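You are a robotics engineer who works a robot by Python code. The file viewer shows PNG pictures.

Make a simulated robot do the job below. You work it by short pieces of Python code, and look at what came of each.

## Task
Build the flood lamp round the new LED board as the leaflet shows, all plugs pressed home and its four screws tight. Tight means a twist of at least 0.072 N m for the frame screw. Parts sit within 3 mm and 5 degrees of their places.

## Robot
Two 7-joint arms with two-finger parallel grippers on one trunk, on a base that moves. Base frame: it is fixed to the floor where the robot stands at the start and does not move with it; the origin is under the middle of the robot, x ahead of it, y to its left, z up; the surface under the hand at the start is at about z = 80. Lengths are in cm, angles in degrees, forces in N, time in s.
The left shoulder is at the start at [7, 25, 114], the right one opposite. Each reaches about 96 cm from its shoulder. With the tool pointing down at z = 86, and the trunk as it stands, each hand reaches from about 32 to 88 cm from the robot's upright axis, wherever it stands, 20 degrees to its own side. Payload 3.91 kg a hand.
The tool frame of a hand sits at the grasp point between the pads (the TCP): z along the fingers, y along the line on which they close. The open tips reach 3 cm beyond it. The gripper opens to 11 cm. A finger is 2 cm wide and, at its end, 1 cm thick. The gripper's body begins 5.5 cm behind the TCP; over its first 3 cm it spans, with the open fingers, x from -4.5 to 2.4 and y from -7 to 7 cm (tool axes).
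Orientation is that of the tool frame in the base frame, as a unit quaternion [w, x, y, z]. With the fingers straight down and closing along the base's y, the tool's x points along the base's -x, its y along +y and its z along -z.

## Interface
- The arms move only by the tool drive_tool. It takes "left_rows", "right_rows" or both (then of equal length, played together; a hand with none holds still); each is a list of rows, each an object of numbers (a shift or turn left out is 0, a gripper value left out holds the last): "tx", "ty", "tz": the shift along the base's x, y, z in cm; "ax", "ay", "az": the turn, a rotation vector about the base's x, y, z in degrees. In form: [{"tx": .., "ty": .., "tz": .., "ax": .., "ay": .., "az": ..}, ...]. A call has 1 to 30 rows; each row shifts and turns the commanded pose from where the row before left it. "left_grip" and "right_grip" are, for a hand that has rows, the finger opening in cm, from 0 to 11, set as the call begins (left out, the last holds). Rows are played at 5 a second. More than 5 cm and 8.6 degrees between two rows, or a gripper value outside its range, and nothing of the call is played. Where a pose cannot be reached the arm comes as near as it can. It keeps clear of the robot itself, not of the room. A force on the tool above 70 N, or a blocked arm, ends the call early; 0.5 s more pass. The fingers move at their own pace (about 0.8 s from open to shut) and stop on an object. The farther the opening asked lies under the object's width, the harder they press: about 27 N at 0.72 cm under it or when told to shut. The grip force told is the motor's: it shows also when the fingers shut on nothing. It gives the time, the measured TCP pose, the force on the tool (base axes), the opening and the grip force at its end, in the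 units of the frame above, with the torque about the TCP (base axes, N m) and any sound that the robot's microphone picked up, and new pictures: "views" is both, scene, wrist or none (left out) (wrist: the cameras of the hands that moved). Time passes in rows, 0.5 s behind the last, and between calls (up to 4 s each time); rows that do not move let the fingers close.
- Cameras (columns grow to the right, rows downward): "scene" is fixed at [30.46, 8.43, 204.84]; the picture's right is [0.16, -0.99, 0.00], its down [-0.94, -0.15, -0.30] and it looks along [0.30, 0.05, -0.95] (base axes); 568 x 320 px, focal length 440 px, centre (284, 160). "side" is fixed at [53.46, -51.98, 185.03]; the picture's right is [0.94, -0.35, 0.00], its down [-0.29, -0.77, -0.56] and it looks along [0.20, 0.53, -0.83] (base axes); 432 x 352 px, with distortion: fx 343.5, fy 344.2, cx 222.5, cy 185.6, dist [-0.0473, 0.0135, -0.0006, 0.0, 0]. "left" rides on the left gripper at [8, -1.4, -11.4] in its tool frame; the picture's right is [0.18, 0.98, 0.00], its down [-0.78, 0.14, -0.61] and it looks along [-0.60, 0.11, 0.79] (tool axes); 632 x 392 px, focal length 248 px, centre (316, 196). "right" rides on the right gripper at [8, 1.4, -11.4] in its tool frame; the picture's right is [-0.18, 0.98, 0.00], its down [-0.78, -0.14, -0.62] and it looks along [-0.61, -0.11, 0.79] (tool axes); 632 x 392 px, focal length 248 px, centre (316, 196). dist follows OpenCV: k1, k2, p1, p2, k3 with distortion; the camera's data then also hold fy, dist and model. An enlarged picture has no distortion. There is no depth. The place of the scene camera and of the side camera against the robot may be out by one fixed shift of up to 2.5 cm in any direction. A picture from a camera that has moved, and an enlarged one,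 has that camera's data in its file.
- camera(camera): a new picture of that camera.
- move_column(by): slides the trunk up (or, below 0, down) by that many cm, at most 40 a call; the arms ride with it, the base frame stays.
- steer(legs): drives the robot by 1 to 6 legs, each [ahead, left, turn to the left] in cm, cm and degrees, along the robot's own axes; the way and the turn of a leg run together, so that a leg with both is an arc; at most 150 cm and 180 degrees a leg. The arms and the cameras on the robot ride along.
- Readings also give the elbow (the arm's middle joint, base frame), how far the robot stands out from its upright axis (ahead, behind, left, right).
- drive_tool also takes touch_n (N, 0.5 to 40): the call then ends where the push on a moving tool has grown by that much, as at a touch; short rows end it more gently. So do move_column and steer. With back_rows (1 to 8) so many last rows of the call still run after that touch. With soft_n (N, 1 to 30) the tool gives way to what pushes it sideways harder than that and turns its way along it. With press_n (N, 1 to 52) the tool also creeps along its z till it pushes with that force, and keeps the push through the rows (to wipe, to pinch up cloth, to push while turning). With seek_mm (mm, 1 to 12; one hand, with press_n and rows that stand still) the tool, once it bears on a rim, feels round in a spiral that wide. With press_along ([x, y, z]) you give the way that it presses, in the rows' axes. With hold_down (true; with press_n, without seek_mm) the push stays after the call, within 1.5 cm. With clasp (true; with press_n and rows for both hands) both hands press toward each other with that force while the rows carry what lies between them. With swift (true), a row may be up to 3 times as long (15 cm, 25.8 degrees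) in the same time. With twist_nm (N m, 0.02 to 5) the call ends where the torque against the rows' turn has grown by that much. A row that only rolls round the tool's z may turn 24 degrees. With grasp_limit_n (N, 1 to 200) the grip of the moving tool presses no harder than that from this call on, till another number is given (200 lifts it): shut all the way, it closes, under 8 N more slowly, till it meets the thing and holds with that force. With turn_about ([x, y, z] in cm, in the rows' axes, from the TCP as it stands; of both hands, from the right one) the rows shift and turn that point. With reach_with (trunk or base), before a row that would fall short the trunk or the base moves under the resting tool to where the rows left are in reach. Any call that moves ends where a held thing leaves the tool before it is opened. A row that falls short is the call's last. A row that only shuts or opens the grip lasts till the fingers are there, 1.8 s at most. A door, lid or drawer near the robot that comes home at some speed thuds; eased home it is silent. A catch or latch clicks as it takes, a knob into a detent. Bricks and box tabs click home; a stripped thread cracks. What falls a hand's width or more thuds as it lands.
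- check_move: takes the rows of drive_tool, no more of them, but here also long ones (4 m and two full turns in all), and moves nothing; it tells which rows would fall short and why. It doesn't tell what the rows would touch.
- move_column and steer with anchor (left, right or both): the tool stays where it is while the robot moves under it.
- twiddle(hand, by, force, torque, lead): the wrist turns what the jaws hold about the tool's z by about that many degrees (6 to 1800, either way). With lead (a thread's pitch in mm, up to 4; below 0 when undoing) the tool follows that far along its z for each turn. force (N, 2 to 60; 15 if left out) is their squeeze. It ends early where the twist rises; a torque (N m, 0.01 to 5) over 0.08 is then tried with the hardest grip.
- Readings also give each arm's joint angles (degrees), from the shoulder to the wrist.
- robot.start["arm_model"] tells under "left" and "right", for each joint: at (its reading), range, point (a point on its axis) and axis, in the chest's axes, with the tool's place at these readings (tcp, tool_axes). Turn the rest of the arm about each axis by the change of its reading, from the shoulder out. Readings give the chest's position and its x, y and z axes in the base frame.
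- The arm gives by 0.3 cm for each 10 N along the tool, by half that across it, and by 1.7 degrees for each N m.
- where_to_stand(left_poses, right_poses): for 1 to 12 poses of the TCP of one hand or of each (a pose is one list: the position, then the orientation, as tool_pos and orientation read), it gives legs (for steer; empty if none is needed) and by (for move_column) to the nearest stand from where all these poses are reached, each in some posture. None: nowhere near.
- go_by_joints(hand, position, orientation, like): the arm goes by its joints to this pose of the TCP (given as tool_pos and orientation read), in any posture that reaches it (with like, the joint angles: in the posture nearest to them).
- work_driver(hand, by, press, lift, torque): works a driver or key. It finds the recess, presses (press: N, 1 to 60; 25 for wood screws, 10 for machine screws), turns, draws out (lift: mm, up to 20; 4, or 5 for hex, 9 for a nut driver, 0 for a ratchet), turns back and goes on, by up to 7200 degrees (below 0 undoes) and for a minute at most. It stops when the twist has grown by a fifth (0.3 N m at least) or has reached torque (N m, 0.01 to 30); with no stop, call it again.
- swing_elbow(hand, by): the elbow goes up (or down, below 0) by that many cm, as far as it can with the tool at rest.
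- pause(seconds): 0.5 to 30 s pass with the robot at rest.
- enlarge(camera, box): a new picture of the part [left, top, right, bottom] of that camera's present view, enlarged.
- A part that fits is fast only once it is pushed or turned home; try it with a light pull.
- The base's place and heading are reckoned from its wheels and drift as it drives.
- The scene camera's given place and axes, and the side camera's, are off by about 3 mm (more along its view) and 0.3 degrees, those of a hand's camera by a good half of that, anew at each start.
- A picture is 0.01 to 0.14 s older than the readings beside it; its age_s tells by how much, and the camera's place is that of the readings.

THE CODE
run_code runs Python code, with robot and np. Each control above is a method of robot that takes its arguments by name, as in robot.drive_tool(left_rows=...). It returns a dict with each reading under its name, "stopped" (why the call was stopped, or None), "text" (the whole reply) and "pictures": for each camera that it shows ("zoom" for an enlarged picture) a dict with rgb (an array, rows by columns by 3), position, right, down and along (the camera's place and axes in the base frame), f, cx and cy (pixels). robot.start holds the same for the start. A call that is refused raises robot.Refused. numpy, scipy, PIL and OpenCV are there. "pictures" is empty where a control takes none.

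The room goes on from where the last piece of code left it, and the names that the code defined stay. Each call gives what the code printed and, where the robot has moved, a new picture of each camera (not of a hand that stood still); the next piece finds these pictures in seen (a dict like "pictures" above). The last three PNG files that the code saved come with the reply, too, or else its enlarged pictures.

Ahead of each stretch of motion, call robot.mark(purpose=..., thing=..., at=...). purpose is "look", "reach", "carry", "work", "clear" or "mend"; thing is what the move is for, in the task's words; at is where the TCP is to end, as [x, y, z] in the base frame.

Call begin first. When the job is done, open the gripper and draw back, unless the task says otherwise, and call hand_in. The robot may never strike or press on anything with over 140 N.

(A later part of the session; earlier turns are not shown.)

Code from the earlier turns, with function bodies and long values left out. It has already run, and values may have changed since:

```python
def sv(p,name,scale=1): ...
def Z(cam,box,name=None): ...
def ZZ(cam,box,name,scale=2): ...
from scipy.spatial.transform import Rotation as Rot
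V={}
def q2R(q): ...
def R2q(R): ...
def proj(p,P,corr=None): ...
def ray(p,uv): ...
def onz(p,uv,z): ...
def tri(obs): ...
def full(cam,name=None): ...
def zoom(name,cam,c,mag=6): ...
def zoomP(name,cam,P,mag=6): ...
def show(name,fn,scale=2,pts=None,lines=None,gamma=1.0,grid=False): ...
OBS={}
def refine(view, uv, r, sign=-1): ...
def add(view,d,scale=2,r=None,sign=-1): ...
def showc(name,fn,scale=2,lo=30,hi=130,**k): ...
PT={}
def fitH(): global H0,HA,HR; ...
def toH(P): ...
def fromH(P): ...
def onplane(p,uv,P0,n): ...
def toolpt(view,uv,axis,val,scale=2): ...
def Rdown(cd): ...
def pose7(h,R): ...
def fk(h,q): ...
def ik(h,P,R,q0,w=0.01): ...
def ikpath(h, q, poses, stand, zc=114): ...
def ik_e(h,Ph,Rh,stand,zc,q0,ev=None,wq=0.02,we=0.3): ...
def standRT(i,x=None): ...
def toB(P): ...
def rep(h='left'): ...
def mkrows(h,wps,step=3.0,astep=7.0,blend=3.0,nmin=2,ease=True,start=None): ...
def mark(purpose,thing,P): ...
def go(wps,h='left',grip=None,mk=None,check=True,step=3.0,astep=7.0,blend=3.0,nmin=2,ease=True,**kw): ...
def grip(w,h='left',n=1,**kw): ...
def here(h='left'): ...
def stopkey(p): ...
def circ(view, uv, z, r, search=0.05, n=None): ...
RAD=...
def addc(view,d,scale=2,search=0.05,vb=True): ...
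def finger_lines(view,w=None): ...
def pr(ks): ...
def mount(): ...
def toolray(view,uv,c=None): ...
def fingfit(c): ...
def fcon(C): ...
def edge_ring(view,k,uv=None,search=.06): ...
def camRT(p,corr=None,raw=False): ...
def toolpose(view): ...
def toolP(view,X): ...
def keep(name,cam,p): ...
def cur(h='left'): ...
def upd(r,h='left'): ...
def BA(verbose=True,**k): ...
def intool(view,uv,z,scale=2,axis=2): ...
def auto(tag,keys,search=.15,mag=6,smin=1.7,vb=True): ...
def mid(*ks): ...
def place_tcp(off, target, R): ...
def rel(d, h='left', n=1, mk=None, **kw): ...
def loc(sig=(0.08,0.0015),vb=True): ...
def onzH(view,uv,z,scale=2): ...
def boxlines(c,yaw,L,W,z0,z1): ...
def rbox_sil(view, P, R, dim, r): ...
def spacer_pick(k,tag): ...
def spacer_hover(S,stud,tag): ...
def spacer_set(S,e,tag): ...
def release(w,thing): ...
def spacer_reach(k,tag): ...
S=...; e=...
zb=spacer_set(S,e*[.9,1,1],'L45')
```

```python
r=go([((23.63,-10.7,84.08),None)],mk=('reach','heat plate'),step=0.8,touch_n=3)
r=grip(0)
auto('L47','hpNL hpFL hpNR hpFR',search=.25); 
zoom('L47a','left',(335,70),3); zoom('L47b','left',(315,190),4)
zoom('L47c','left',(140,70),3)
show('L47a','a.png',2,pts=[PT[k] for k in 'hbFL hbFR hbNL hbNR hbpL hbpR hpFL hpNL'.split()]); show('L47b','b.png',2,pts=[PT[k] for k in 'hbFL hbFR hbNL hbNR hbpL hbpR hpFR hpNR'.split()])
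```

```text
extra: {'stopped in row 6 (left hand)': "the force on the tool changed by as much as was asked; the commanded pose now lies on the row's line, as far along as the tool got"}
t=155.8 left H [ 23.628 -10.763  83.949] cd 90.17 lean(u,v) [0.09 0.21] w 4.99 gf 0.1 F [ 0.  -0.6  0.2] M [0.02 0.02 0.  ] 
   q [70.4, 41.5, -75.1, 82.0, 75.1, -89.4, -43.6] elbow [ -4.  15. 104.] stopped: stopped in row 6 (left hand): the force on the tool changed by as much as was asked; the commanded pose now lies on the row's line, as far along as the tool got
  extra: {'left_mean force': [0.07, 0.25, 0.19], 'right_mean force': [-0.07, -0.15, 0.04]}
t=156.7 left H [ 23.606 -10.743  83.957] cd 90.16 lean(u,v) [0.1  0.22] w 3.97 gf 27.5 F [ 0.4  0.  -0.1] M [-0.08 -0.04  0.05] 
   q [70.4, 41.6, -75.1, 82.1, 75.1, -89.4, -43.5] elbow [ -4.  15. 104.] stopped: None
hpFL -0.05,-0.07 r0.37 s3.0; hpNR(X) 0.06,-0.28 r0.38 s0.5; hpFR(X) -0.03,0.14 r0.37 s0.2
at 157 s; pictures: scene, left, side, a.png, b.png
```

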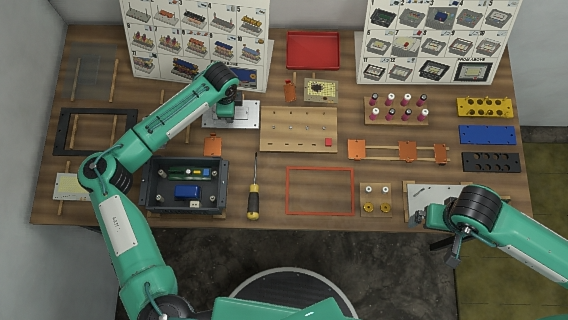

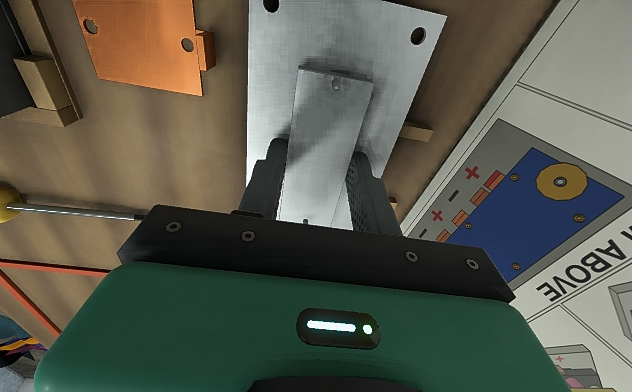

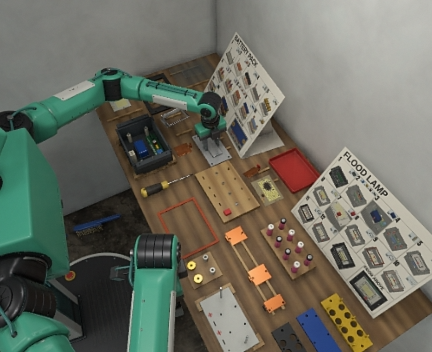

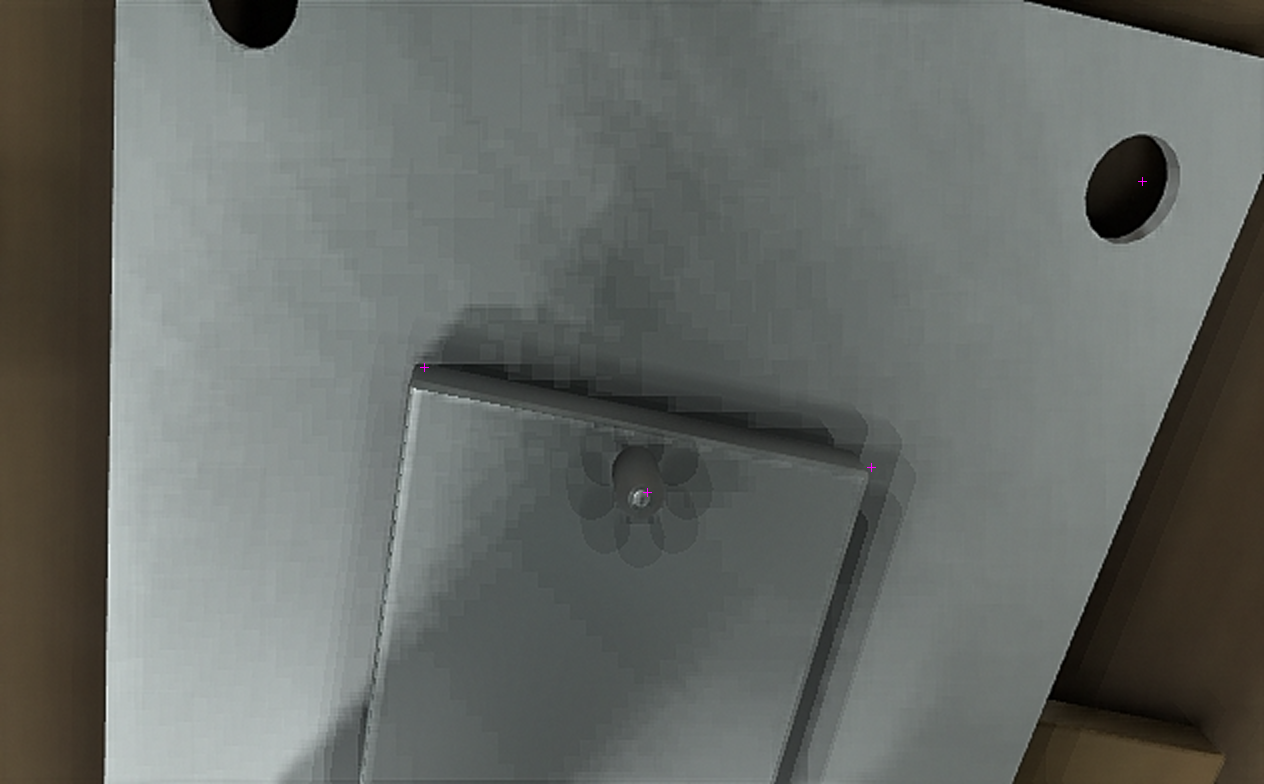

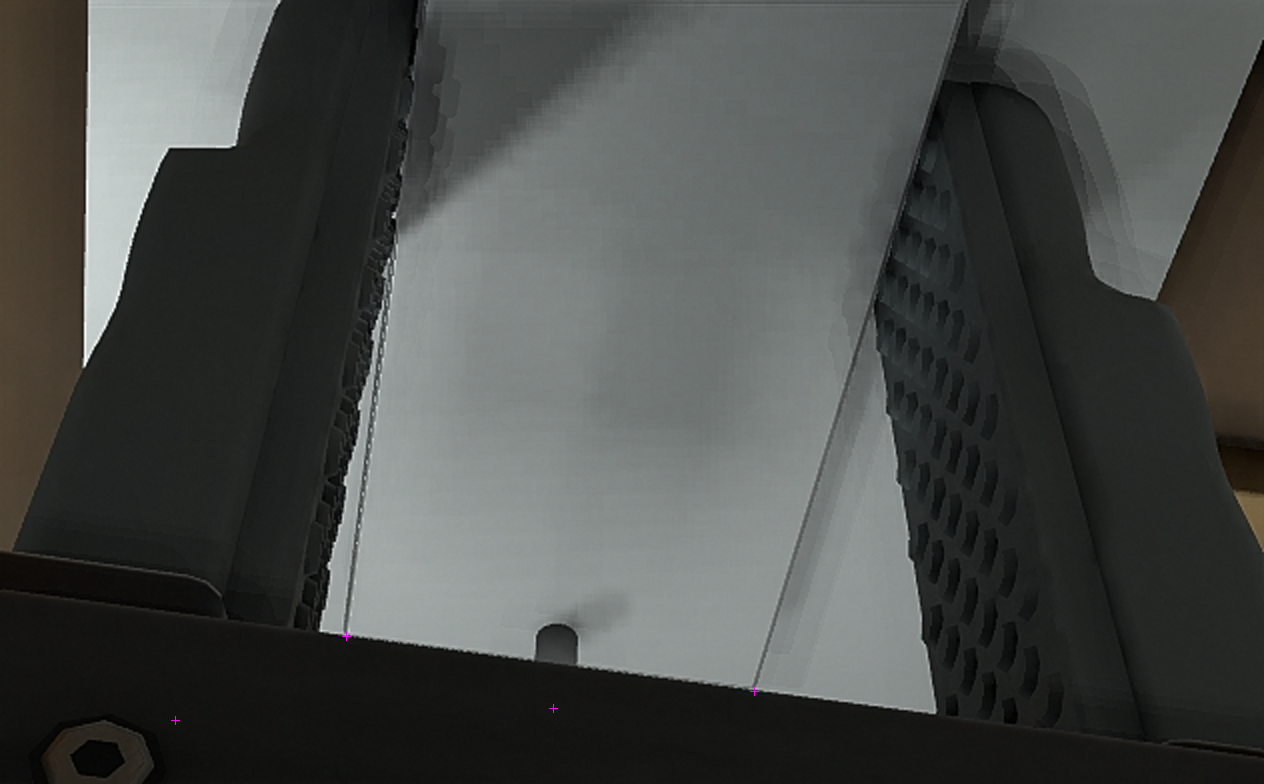

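```python
a=intool('L47a',(1132,188),3.0); b=intool('L47a',(640,497),1.33); print(a,b)
HP=np.array([a[0]-7.6,0,3.0]); h=here(); T=place_tcp(HP,(0,0,86.7),Rdown(90)); print(T)
r=go([((h[0],h[1],94),None),((T[0],T[1],94),Rdown(90)),(T,Rdown(90))],mk=('carry','heat plate'),step=2.6,blend=[4,2])
auto('L48','sFL sNL pL so1 so2 sFR sNR',search=.25,smin=1.5); loc(sig=(.12,.0015)); rep()
zoom('L48a','left',(418,40),6); zoom('L48b','left',(275,30),6); P,R=cur(); print('plate',toH(P+R@HP))
show('L48a','a.png',1.5,pts=[PT['tFL']],gamma=.8); show('L48b','b.png',1.5,pts=[PT['tNL']],gamma=.8)
zoomP('D48','side',fromH((0,-3,86)),6); show('D48','c.png',2.5,gamma=.7)
```

```text
[7.6   3.544 3.   ] [ 4.964 -0.031  1.33 ]
[ 0.   0.  89.7]
t=160.5 left H [-0.089  0.102 89.861] cd 90.02 lean(u,v) [-0.02  0.1 ] w 3.97 gf 26.9 F [ 0.4 -0.2 -2.5] M [ 0.03 -0.03  0.01] 
   q [63.1, 76.9, -69.5, 128.9, 81.5, -89.3, -31.2] elbow [-22.  31. 110.] stopped: None
so1(X) -0.06,-0.16 r0.21 s1.3; so2(X) -0.06,-0.09 r0.21 s1.4; sFR(X) 0.13,-0.29 r0.24 s0.4; sNR(X) 0.09,-0.27 r0.27 s0.4
loc n 0 adj [0. 0. 0.] [0. 0. 0.] 
t=160.5 left H [-0.089  0.102 89.861] cd 90.02 lean(u,v) [-0.02  0.1 ] w 3.97 gf 26.9 F [ 0.4 -0.2 -2.5] M [ 0.03 -0.03  0.01] 
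   q [63.1, 76.9, -69.5, 128.9, 81.5, -89.3, -31.2] elbow [-22.  31. 110.] stopped: None
plate [-0.09   0.107 86.861]
at 160 s; pictures: scene, left, side, a.png, b.png, c.png
```

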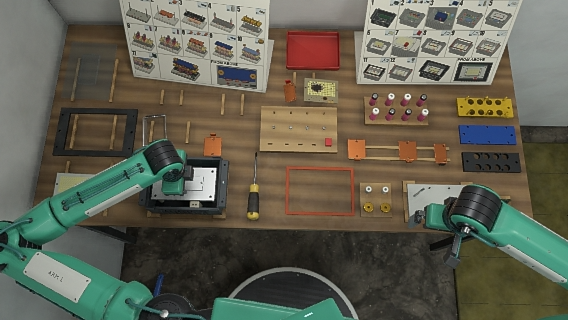

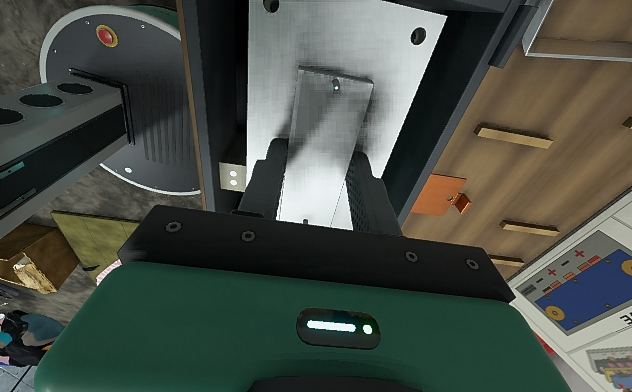

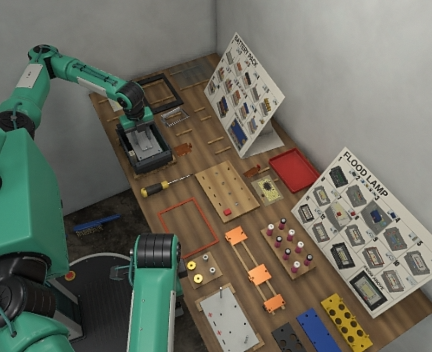

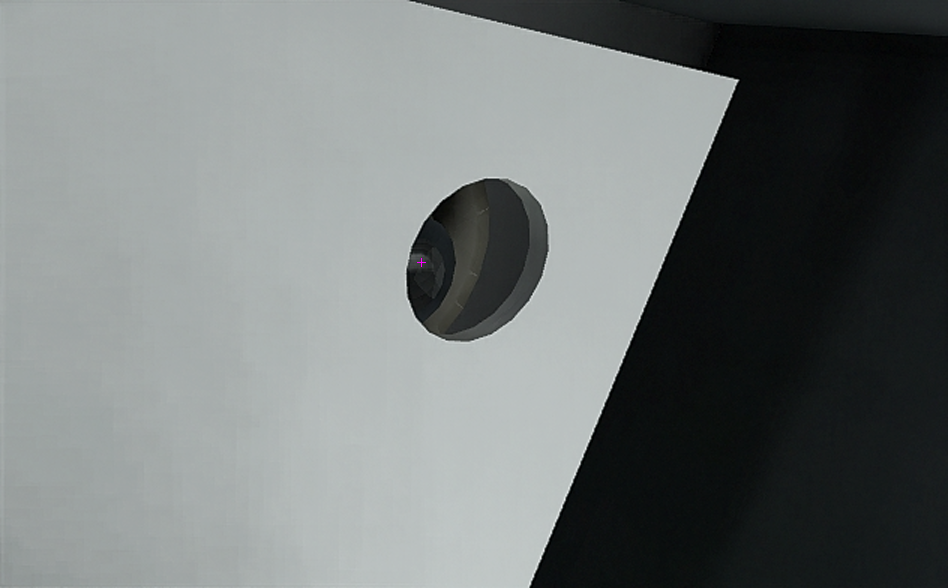

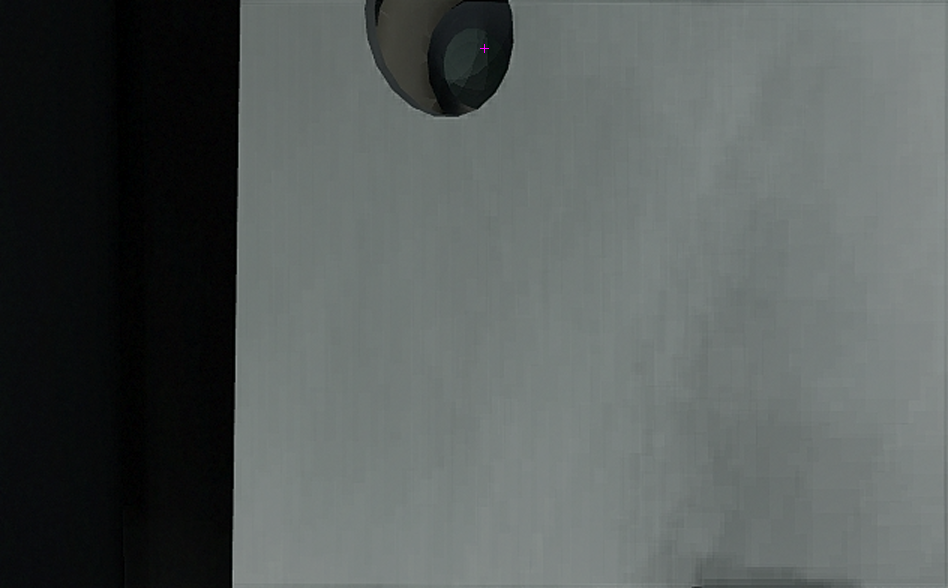

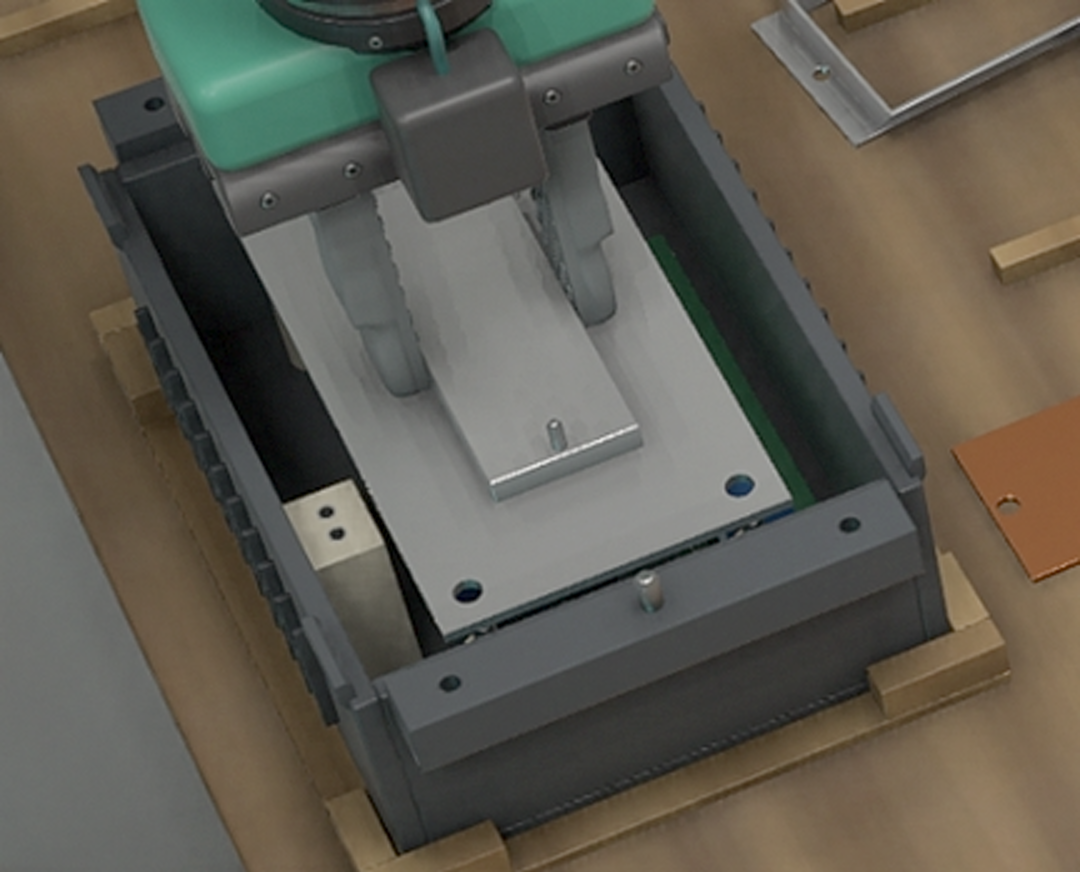

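```python
add('L48a',dict(tFL=(420,277)),1.5); add('L48b',dict(tNL=(466,60)),1.5)
zoomP('L48c','left',PT['so1'],6); addc('L48c',dict(so1=None,so2=None),search=.2)
loc(sig=(.12,.0015)); rep(); P,R=cur()
hFL=intool('L48a',(478,260),3.0,1.5); hNL=intool('L48b',(440,28),3.0,1.5); print(hFL,hNL)
HP=np.array([hFL[0]-7.6,hFL[1]-3.6,3.0])
for k,x in (('tFL',(7.6,3.6,0)),('tNL',(7.6,-3.6,0)),('tFR',(-7.6,3.6,0)),('tNR',(-7.6,-3.6,0))): print(k,toH(PT[k])-toH(P+R@(HP+x)))
print('side view holes',onzH('D48',(739,486),P[2]-3,2.5),onzH('D48',(468,591),P[2]-3,2.5),'ref',onzH('D48',(850,524),87.94,2.5),onzH('D48',(450,683),87.94,2.5))
show('L48c','a.png',1.5,pts=[PT['so1'],PT['so2']])
```

```text
L48c so1 d11.5 r0.207 s1.3; so2 d7.1 r0.207 s1.3
loc n 4 adj [ 0.043  0.093 -0.145] [-0.1   0.04 -0.04] rms 2.31
t=160.5 left H [-0.049  0.167 89.729] cd 89.98 lean(u,v) [-0.07  0.  ] w 3.97 gf 26.9 F [ 0.4 -0.2 -2.5] M [ 0.03 -0.03  0.01] 
   q [63.1, 76.9, -69.5, 128.9, 81.5, -89.3, -31.2] elbow [-22.  31. 110.] stopped: None
[7.592 3.555 3.   ] [ 7.573 -3.589  3.   ]
tFL [ 0.083 -0.164 -1.11 ]
tNL [ 0.083 -0.162 -1.135]
tFR [ 0.101 -0.168 -1.065]
tNR [ 0.092 -0.176 -1.129]
side view holes [ 3.571 -7.425 86.729] [-3.605 -7.403 86.729] ref [  5.282 -10.884  87.94 ] [ -5.135 -10.914  87.94 ]
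at 160 s; pictures: a.png
```

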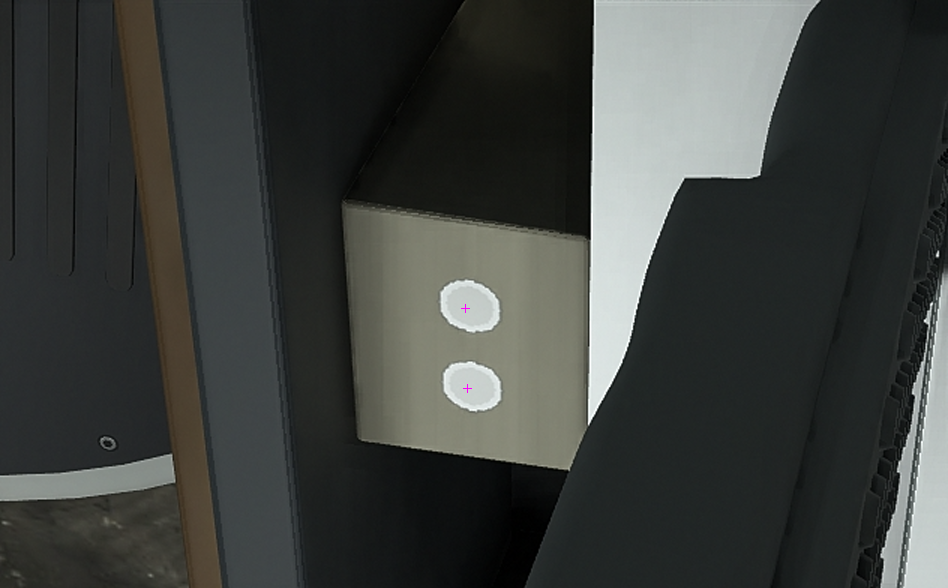

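```python
r=rel([(0.09,-0.15,-0.35),(0,0,-1.75)],n=[2,8],mk=('carry','heat plate'),touch_n=5)
P,R=cur(); print('plate',toH(P+R@HP))
zoom('L49a','left',(350,50),3); show('L49a','a.png',1.5,gamma=.8)
zoomP('D49','side',fromH((0,-3,86)),6); show('D49','c.png',2.5,gamma=.7)
```

```text
extra: {'stopped in row 10 (left hand)': "the force on the tool changed by as much as was asked; the commanded pose now lies on the row's line, as far along as the tool got"}
t=163.2 left H [-0.026  0.037 87.995] cd 90.09 lean(u,v) [0.07 0.2 ] w 3.97 gf 27.0 F [-0.1  0.  -0.4] M [-0.01 -0.01  0.01] 
   q [64.5, 76.6, -73.9, 128.5, 79.8, -86.8, -30.8] elbow [-21.  31. 109.] stopped: stopped in row 10 (left hand): the force on the tool changed by as much as was asked; the commanded pose now lies on the row's line, as far along as the tool got
plate [-0.068  0.04  84.994]
at 163 s; pictures: scene, left, side, a.png, c.png
```

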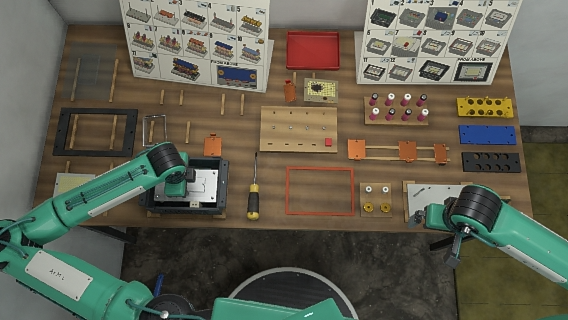

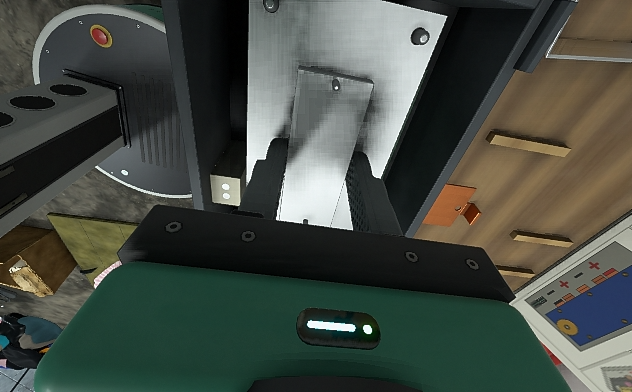

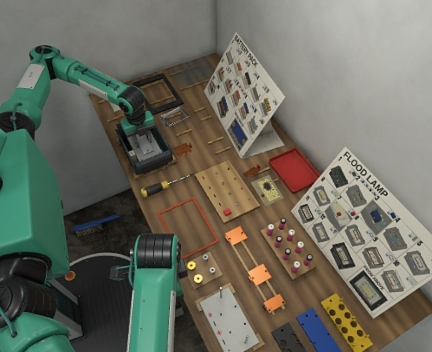

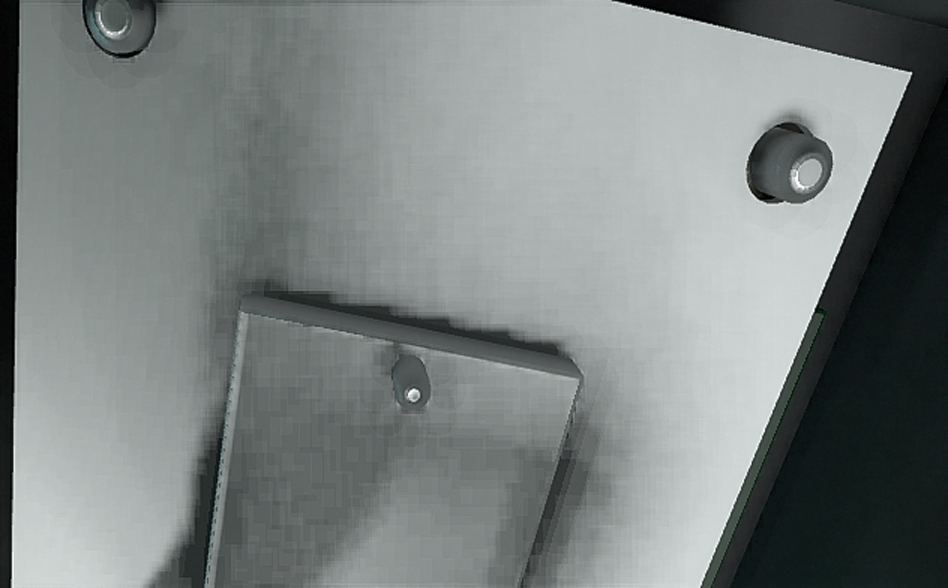

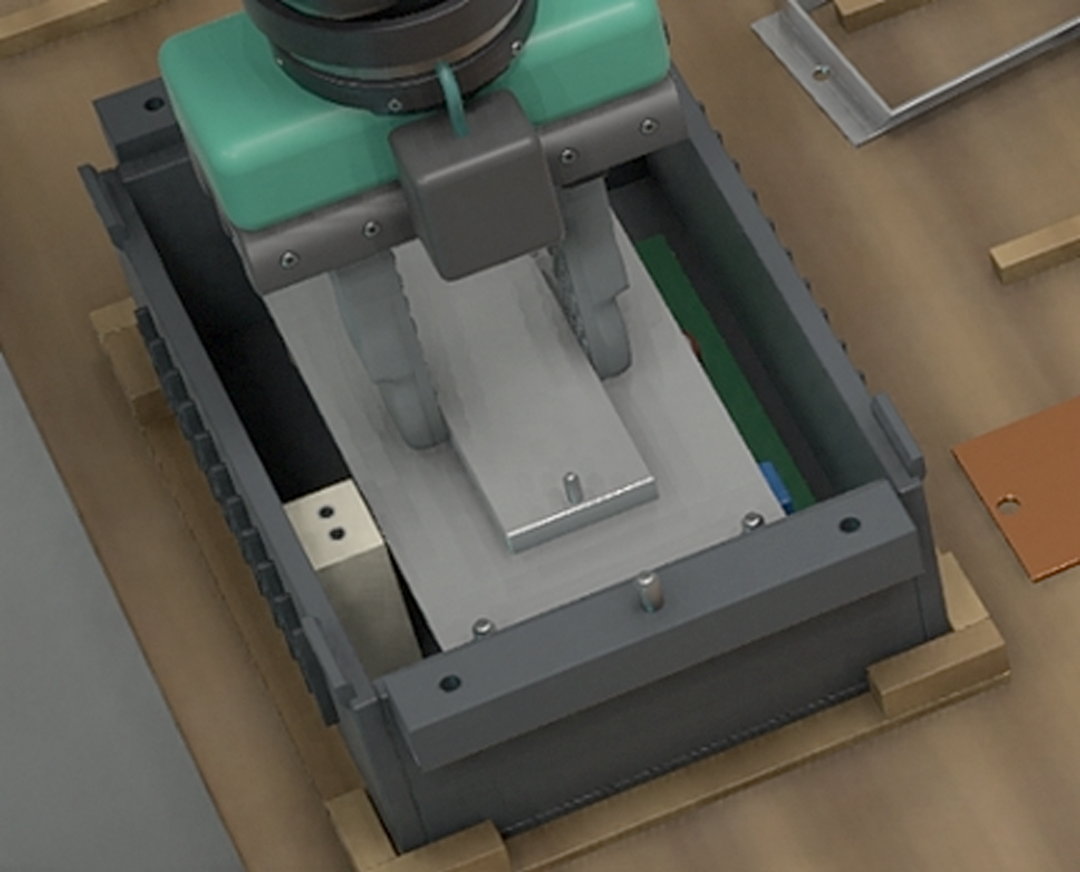

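```python
pr('ledFL ledFR ledNL ledNR ledHL ledHR r1F')
def plane_n(ks):
    X=np.array([PT[k] for k in ks]); n=np.linalg.svd(X-X.mean(0))[2][2]; return n*np.sign(n[2]),X.mean(0)
n,c=plane_n('ledFL ledFR ledNL ledNR ledHL ledHR'.split()); print(HR.T@n,np.degrees(np.arccos(n[2])))
def Rtilt(cd,n):
    ax=np.cross([0,0,1],n); return Rot.from_rotvec(ax/np.linalg.norm(ax)*np.arccos(n[2])).as_matrix()@Rdown(cd)
RL=Rtilt(-90,n)
release(4.9,'heat plate')
h=here()
r=go([((h[0],h[1],93.5),None),((0,8,94),Rdown(150))],mk=('reach','new LED board'),step=3,astep=8,blend=[2],ease=False,grip=9.2)
r=go([((-0.17,26,92.5),Rdown(225)),((-0.17,33.7,90),RL),((-0.17,34.0,86.5),RL)],mk=('reach','new LED board'),step=3,astep=8,blend=[4,2])
zoom('L50a','left',(330,110),2.0); show('L50a','a.png',2,pts=[PT[k] for k in 'ledFL ledFR ledNL ledNR ledHL ledHR'.split()])
```

```text
ledFL 3.75,38.94,81.14; ledFR 3.77,28.15,80.11; ledNL -4.13,38.94,81.09; ledNR -4.09,28.19,80.01; ledHL 0.42,38.48,81.07; ledHR 0.43,28.62,80.09; r1F 7.49,36.58,80.63
[-0.01  -0.098  0.995] 5.650543038724141
  extra: {'left_mean force': [0.21, -0.15, -0.35], 'right_mean force': [0.22, -0.2, -0.11]}
t=163.8 left H [-0.035 -0.052 87.99 ] cd 89.59 lean(u,v) [0.11 0.2 ] w 4.85 gf 0.2 F [0.5 0.3 0.1] M [ 0.01 -0.04  0.03] 
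   q [64.6, 76.5, -73.9, 128.6, 79.8, -86.9, -31.2] elbow [-21.  31. 110.] stopped: None
t=166.1 left H [-0.033  8.101 93.891] cd 150.26 lean(u,v) [ 0.1  -0.22] w 9.15 gf 0.2 F [ 0.7  0.8 -0.9] M [-0.02  0.    0.01] 
   q [66.0, 88.1, -66.9, 125.6, 88.8, -89.4, 15.4] elbow [-28.  33. 113.] stopped: None
t=171.1 left H [-0.15  34.053 86.524] cd -90.03 lean(u,v) [0.55 5.82] w 9.15 gf 0.0 F [ 0.3 -0.   0.2] M [ 0.    0.   -0.02] 
   q [64.0, 100.8, -81.7, 99.4, 85.9, -72.3, 98.2] elbow [-36.  34. 117.] stopped: None
at 171 s; pictures: scene, left, side, a.png
```

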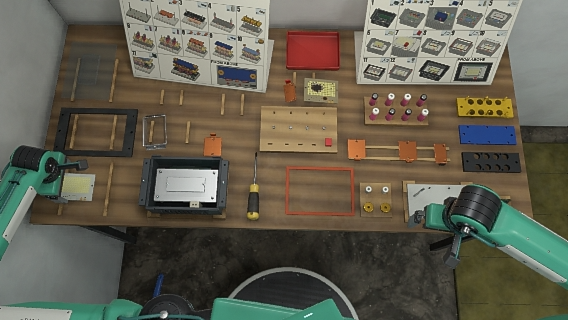

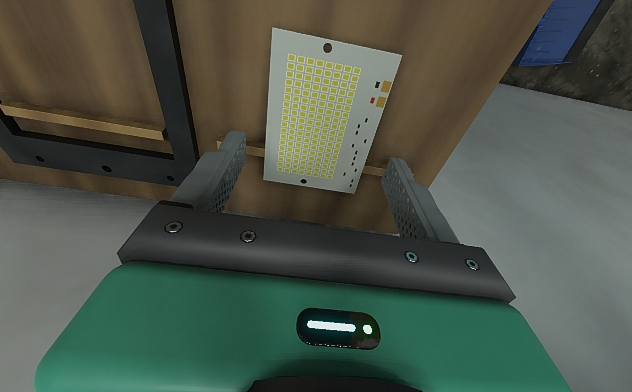

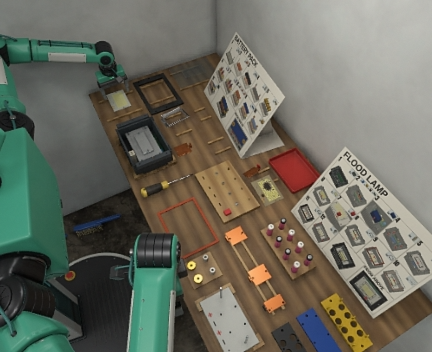

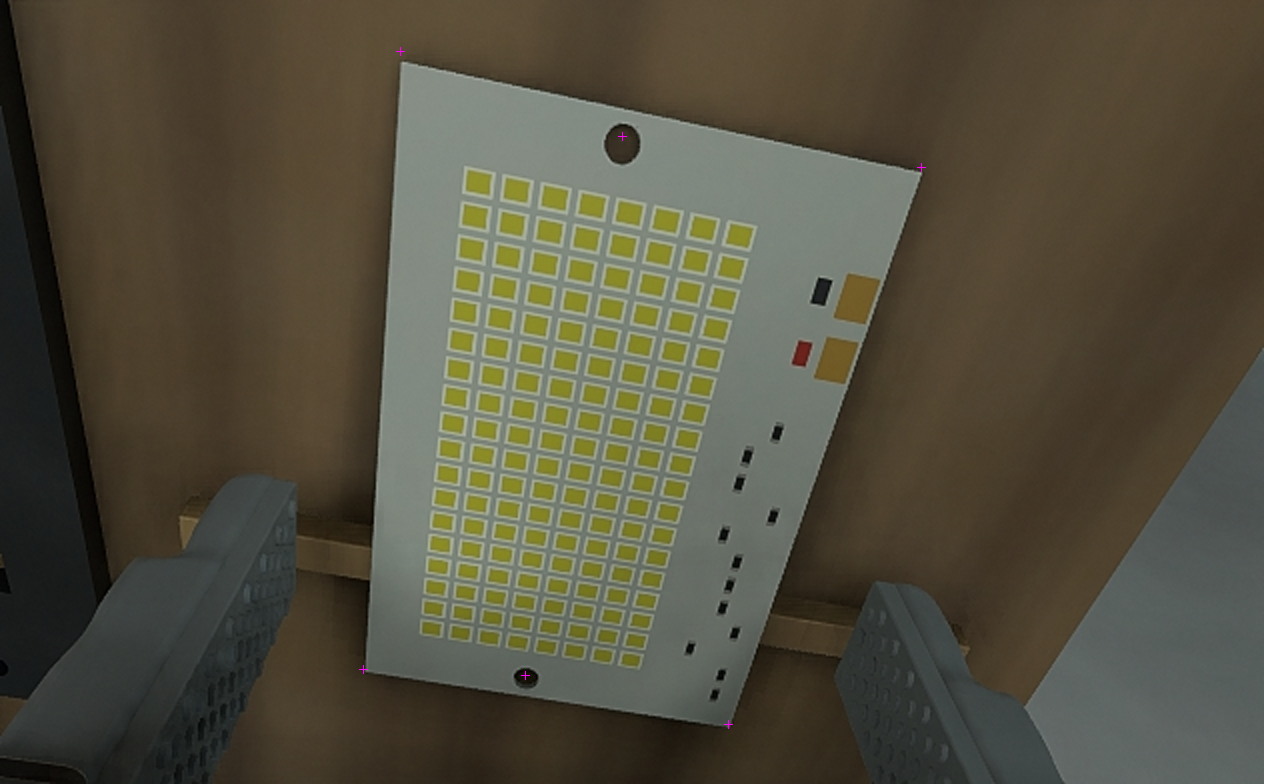

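```python
add('L50a',dict(ledFR=(402,61),ledNR=(922,172),ledFL=(365,672),ledNL=(730,726),ledHR=(622,144),ledHL=(526,678)))
RAD.update({k:0.25 for k in 'frhNL frhFL frhNR frhFR'.split()}); RAD.update(frhML=.33,frhMR=.33)
auto('L50','frhNL frhML frhFL',search=.25,smin=1.3)
zoomP('S50','scene',fromH((0,0,85)),5); zoomP('D50','side',fromH((0,0,85)),6)
BA(); rep()
pr('ledFL ledFR ledNL ledNR ledHL ledHR r1F r2F frhNL frhML frhFL gFL gNL sFL hpFL')
n,c=plane_n('ledFL ledFR ledNL ledNR ledHL ledHR'.split()); print(HR.T@n,np.degrees(np.arccos(n[2])))
show('S50','a.png',2,gamma=.8); show('D50','b.png',2.5,gamma=.8)
```

```text
frhNL -0.03,0.08 r0.29 s2.2; frhML -0.06,0.07 r0.37 s2.6; frhFL -0.10,0.07 r0.29 s2.5
left [-0.17  -0.043  0.058] [-0.094 -0.033 -0.264] sd [0.012 0.035 0.041] [0.045 0.037 0.028]
stand [0.266 0.066] 0.07464561038932568 rms 0.77 H [56.393 39.832  0.   ] 7.89 zs 87.971
last stop adj (array([ 0.003, -0.063,  0.011]), array([-0.029,  0.005, -0.025]))
bad [('so2', 'L48c', [-0.1, 4.9]), ('tNL', 'L32_6', [-4.3, -2.4]), ('tNL', 'L48b', [5.9, 0.5]), ('sc3', 'L34_2', [-10.5, -0.9]), ('sc4', 'L39_2', [-8.1, -1.1])]
t=171.1 left H [-0.102 33.997 86.531] cd -90.08 lean(u,v) [0.54 5.79] w 9.15 gf 0.0 F [ 0.3 -0.   0.2] M [ 0.    0.   -0.02] 
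   q [64.0, 100.8, -81.7, 99.4, 85.9, -72.3, 98.2] elbow [-36.  34. 117.] stopped: None
ledFL 3.77,38.93,81.14; ledFR 3.80,28.18,80.07; ledNL -4.12,38.91,81.10; ledNR -4.08,28.17,80.03; ledHL 0.43,38.47,81.07; ledHR 0.47,28.64,80.06; r1F 7.49,36.56,80.64; r2F 7.47,23.52,80.66; frhNL 11.87,40.85,80.65; frhML 17.06,40.85,80.66; frhFL 22.27,40.87,80.65; gFL 7.50,-27.99,80.35; gNL -6.69,-28.01,80.18; sFL 5.21,10.89,87.97; hpFL 27.18,-3.06,80.97
[-0.004 -0.1    0.995] 5.742197879691891
at 171 s; pictures: a.png, b.png
```

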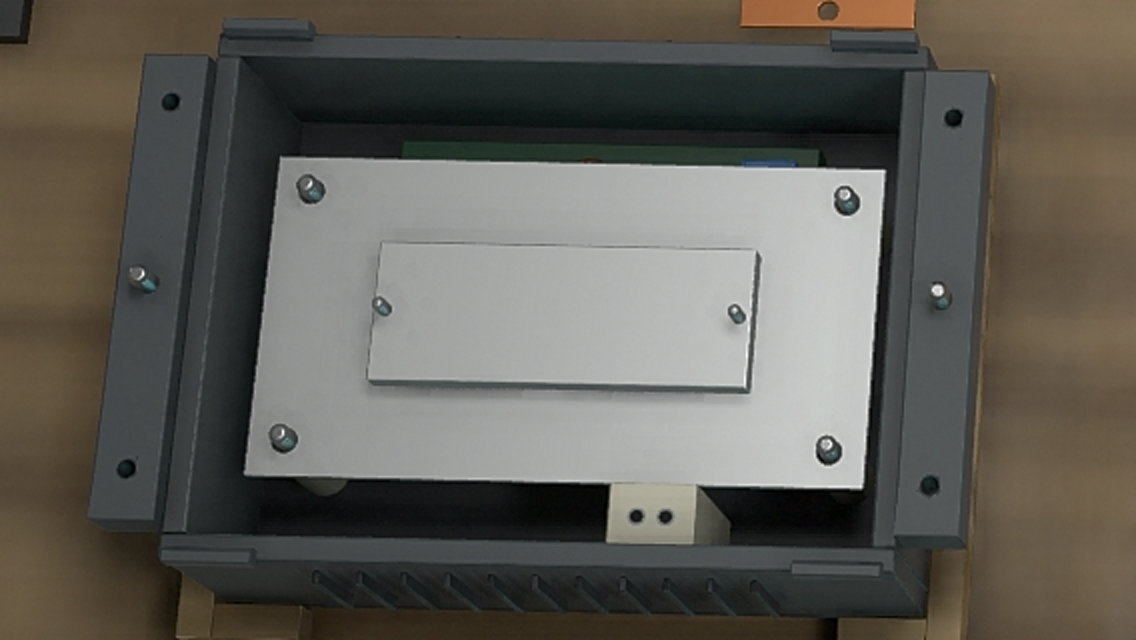

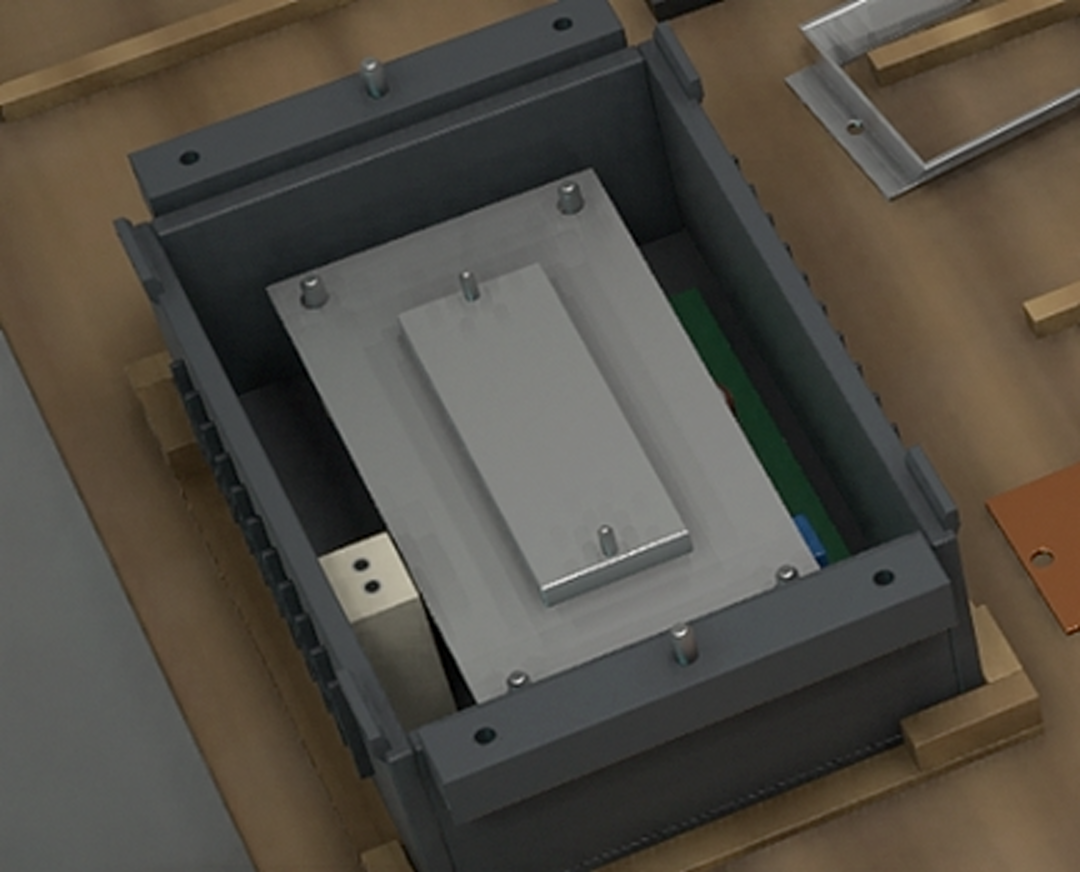

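```python
addc('S50',dict(sFL=None,sFR=None,sNL=None,sNR=None),search=.15)
dS=np.mean([toH(onz(V['S50'],OBS[k]['S50'],PT[k][2]))-toH(PT[k]) for k in('sFL','sFR','sNL','sNR')],0); print('housing moved',dS)
for k in('sFL','sFR','sNL','sNR'): OBS[k].pop('S50')
for k,a,b in (('qL',(379,302),(466,275)),('qR',(735,309),(604,529)),('bFL',(381,242),(540,262)),('bNR',(746,387),(541,589)),('bFR',(757,250),(691,532)),('bNL',(368,380),(399,315))):
    P_,e_=tri([('S50',np.array(a)/2),('D50',np.array(b)/2.5)]); PT[k]=P_-HR@dS; OBS[k]={}; print(k,toH(PT[k]),e_)
RL=Rtilt(-90,HR@np.array([0,-0.1,0.995])/np.linalg.norm([0,-0.1,0.995]))
r=go([((-0.16,33.9,83.2),RL)],mk=('reach','new LED board'),step=0.9,touch_n=3,grip=8.8)
zoom('L51a','left',(330,130),2.0); show('L51a','c.png',2,pts=[PT[k] for k in 'ledFL ledFR ledNL ledNR ledHL ledHR'.split()])
```

```text
S50 sFL d0.5 r0.255 s2.6; sFR d1.3 r0.254 s2.9; sNL d1.1 r0.257 s2.6; sNR d1.4 r0.260 s2.5
housing moved [ 0.057 -0.013  0.   ]
qL [-0.07   4.918 86.559] [0.019 0.019]
qR [-0.073 -4.992 86.67 ] [0.02 0.02]
bFL [ 1.92   5.301 85.662] [0.011 0.011]
bNR [-2.056 -5.292 85.76 ] [0.011 0.011]
bFR [ 1.941 -5.268 85.674] [0.025 0.025]
bNL [-2.03   5.254 85.671] [0.034 0.034]
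t=173.0 left H [-0.082 33.927 83.227] cd -90.14 lean(u,v) [-0.14  5.63] w 8.76 gf 0.0 F [-0.8  0.2 -0.3] M [-0.01 -0.01 -0.05] 
   q [61.7, 98.9, -84.1, 97.9, 85.2, -68.3, 99.0] elbow [-35.  34. 116.] stopped: None
at 173 s; pictures: scene, left, side, c.png
```

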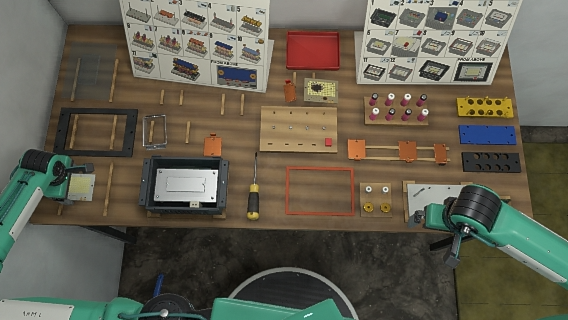

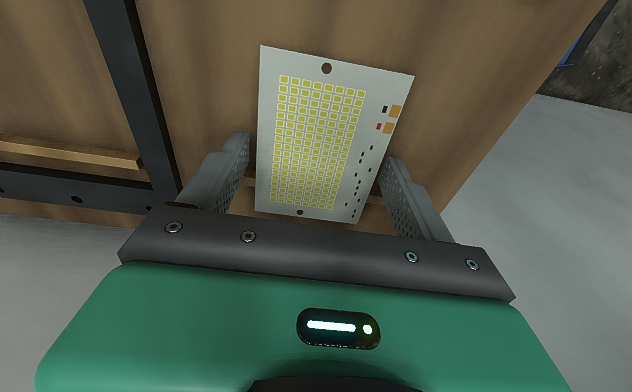

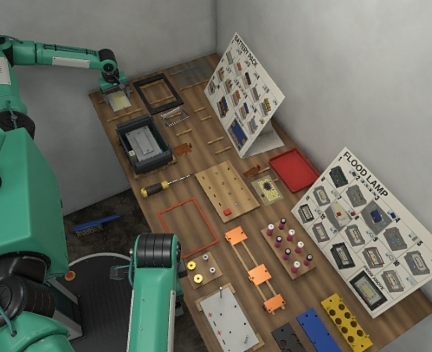

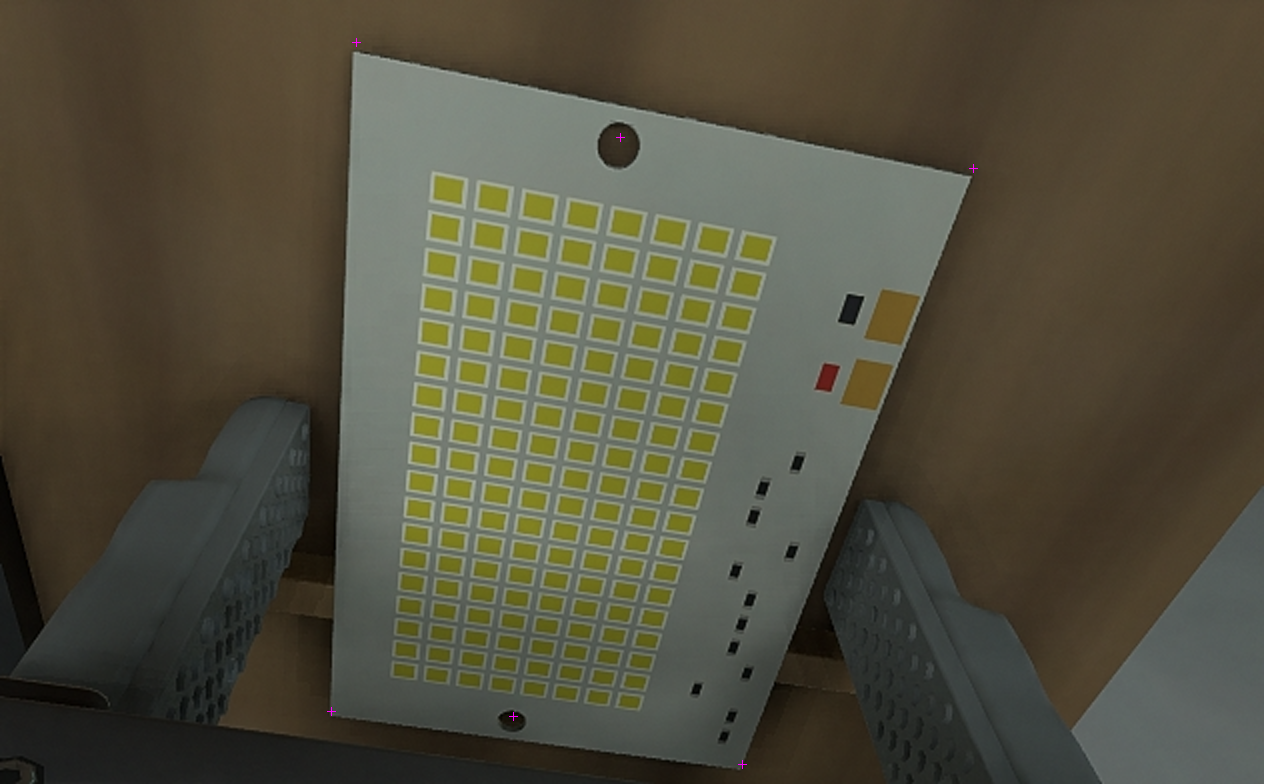

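```python
add('L51a',dict(ledFR=(353,52),ledNR=(972,177),ledFL=(331,716),ledNL=(743,770),ledHR=(618,145),ledHL=(512,720)))
loc(sig=(.12,.002)); P,R=cur(); X={k:(PT[k]-P)@R for k in 'ledFL ledFR ledNL ledNR ledHL ledHR'.split()}; print(X)
zc=np.mean([x[2] for x in X.values()])
if 2.2<zc<2.72:
    r=grip(0)
    h=here()
    r=go([((h[0],h[1]-0.2,h[2]+3),None),((h[0],h[1]-3,91),Rdown(-90))],mk=('carry','new LED board'),step=2,ease=True)
    zoom('L52a','left',(330,130),2.0); show('L52a','c.png',2)
```

```text
loc n 6 adj [-0.007 -0.08  -0.06 ] [-0.01 -0.01 -0.04] rms 0.47
{'ledFL': array([-4.873, -3.852,  2.505]), 'ledFR': array([ 5.93 , -3.913,  2.517]), 'ledNL': array([-4.826,  4.044,  2.557]), 'ledNR': array([5.973, 3.969, 2.566]), 'ledHL': array([-4.398, -0.513,  2.538]), 'ledHR': array([ 5.492, -0.582,  2.573])}
  extra: {'left_mean force': [-0.25, -0.24, 0.41], 'right_mean force': [0.13, 0.02, 0.26]}
t=173.9 left H [-0.088 33.971 83.227] cd -90.13 lean(u,v) [-0.01  5.61] w 7.76 gf 26.5 F [-0.3  0.   0.5] M [0.02 0.04 0.05] 
   q [61.6, 98.9, -84.0, 97.9, 85.3, -68.2, 98.9] elbow [-35.  34. 116.] stopped: None
t=175.7 left H [-0.046 30.842 91.053] cd -89.99 lean(u,v) [0.16 0.11] w 7.76 gf 27.1 F [-0.5 -0.6 -0.1] M [-0.   -0.03  0.05] 
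   q [65.1, 102.0, -76.0, 102.1, 92.7, -78.6, 98.2] elbow [-37.  34. 117.] stopped: None
at 176 s; pictures: scene, left, side, c.png
```

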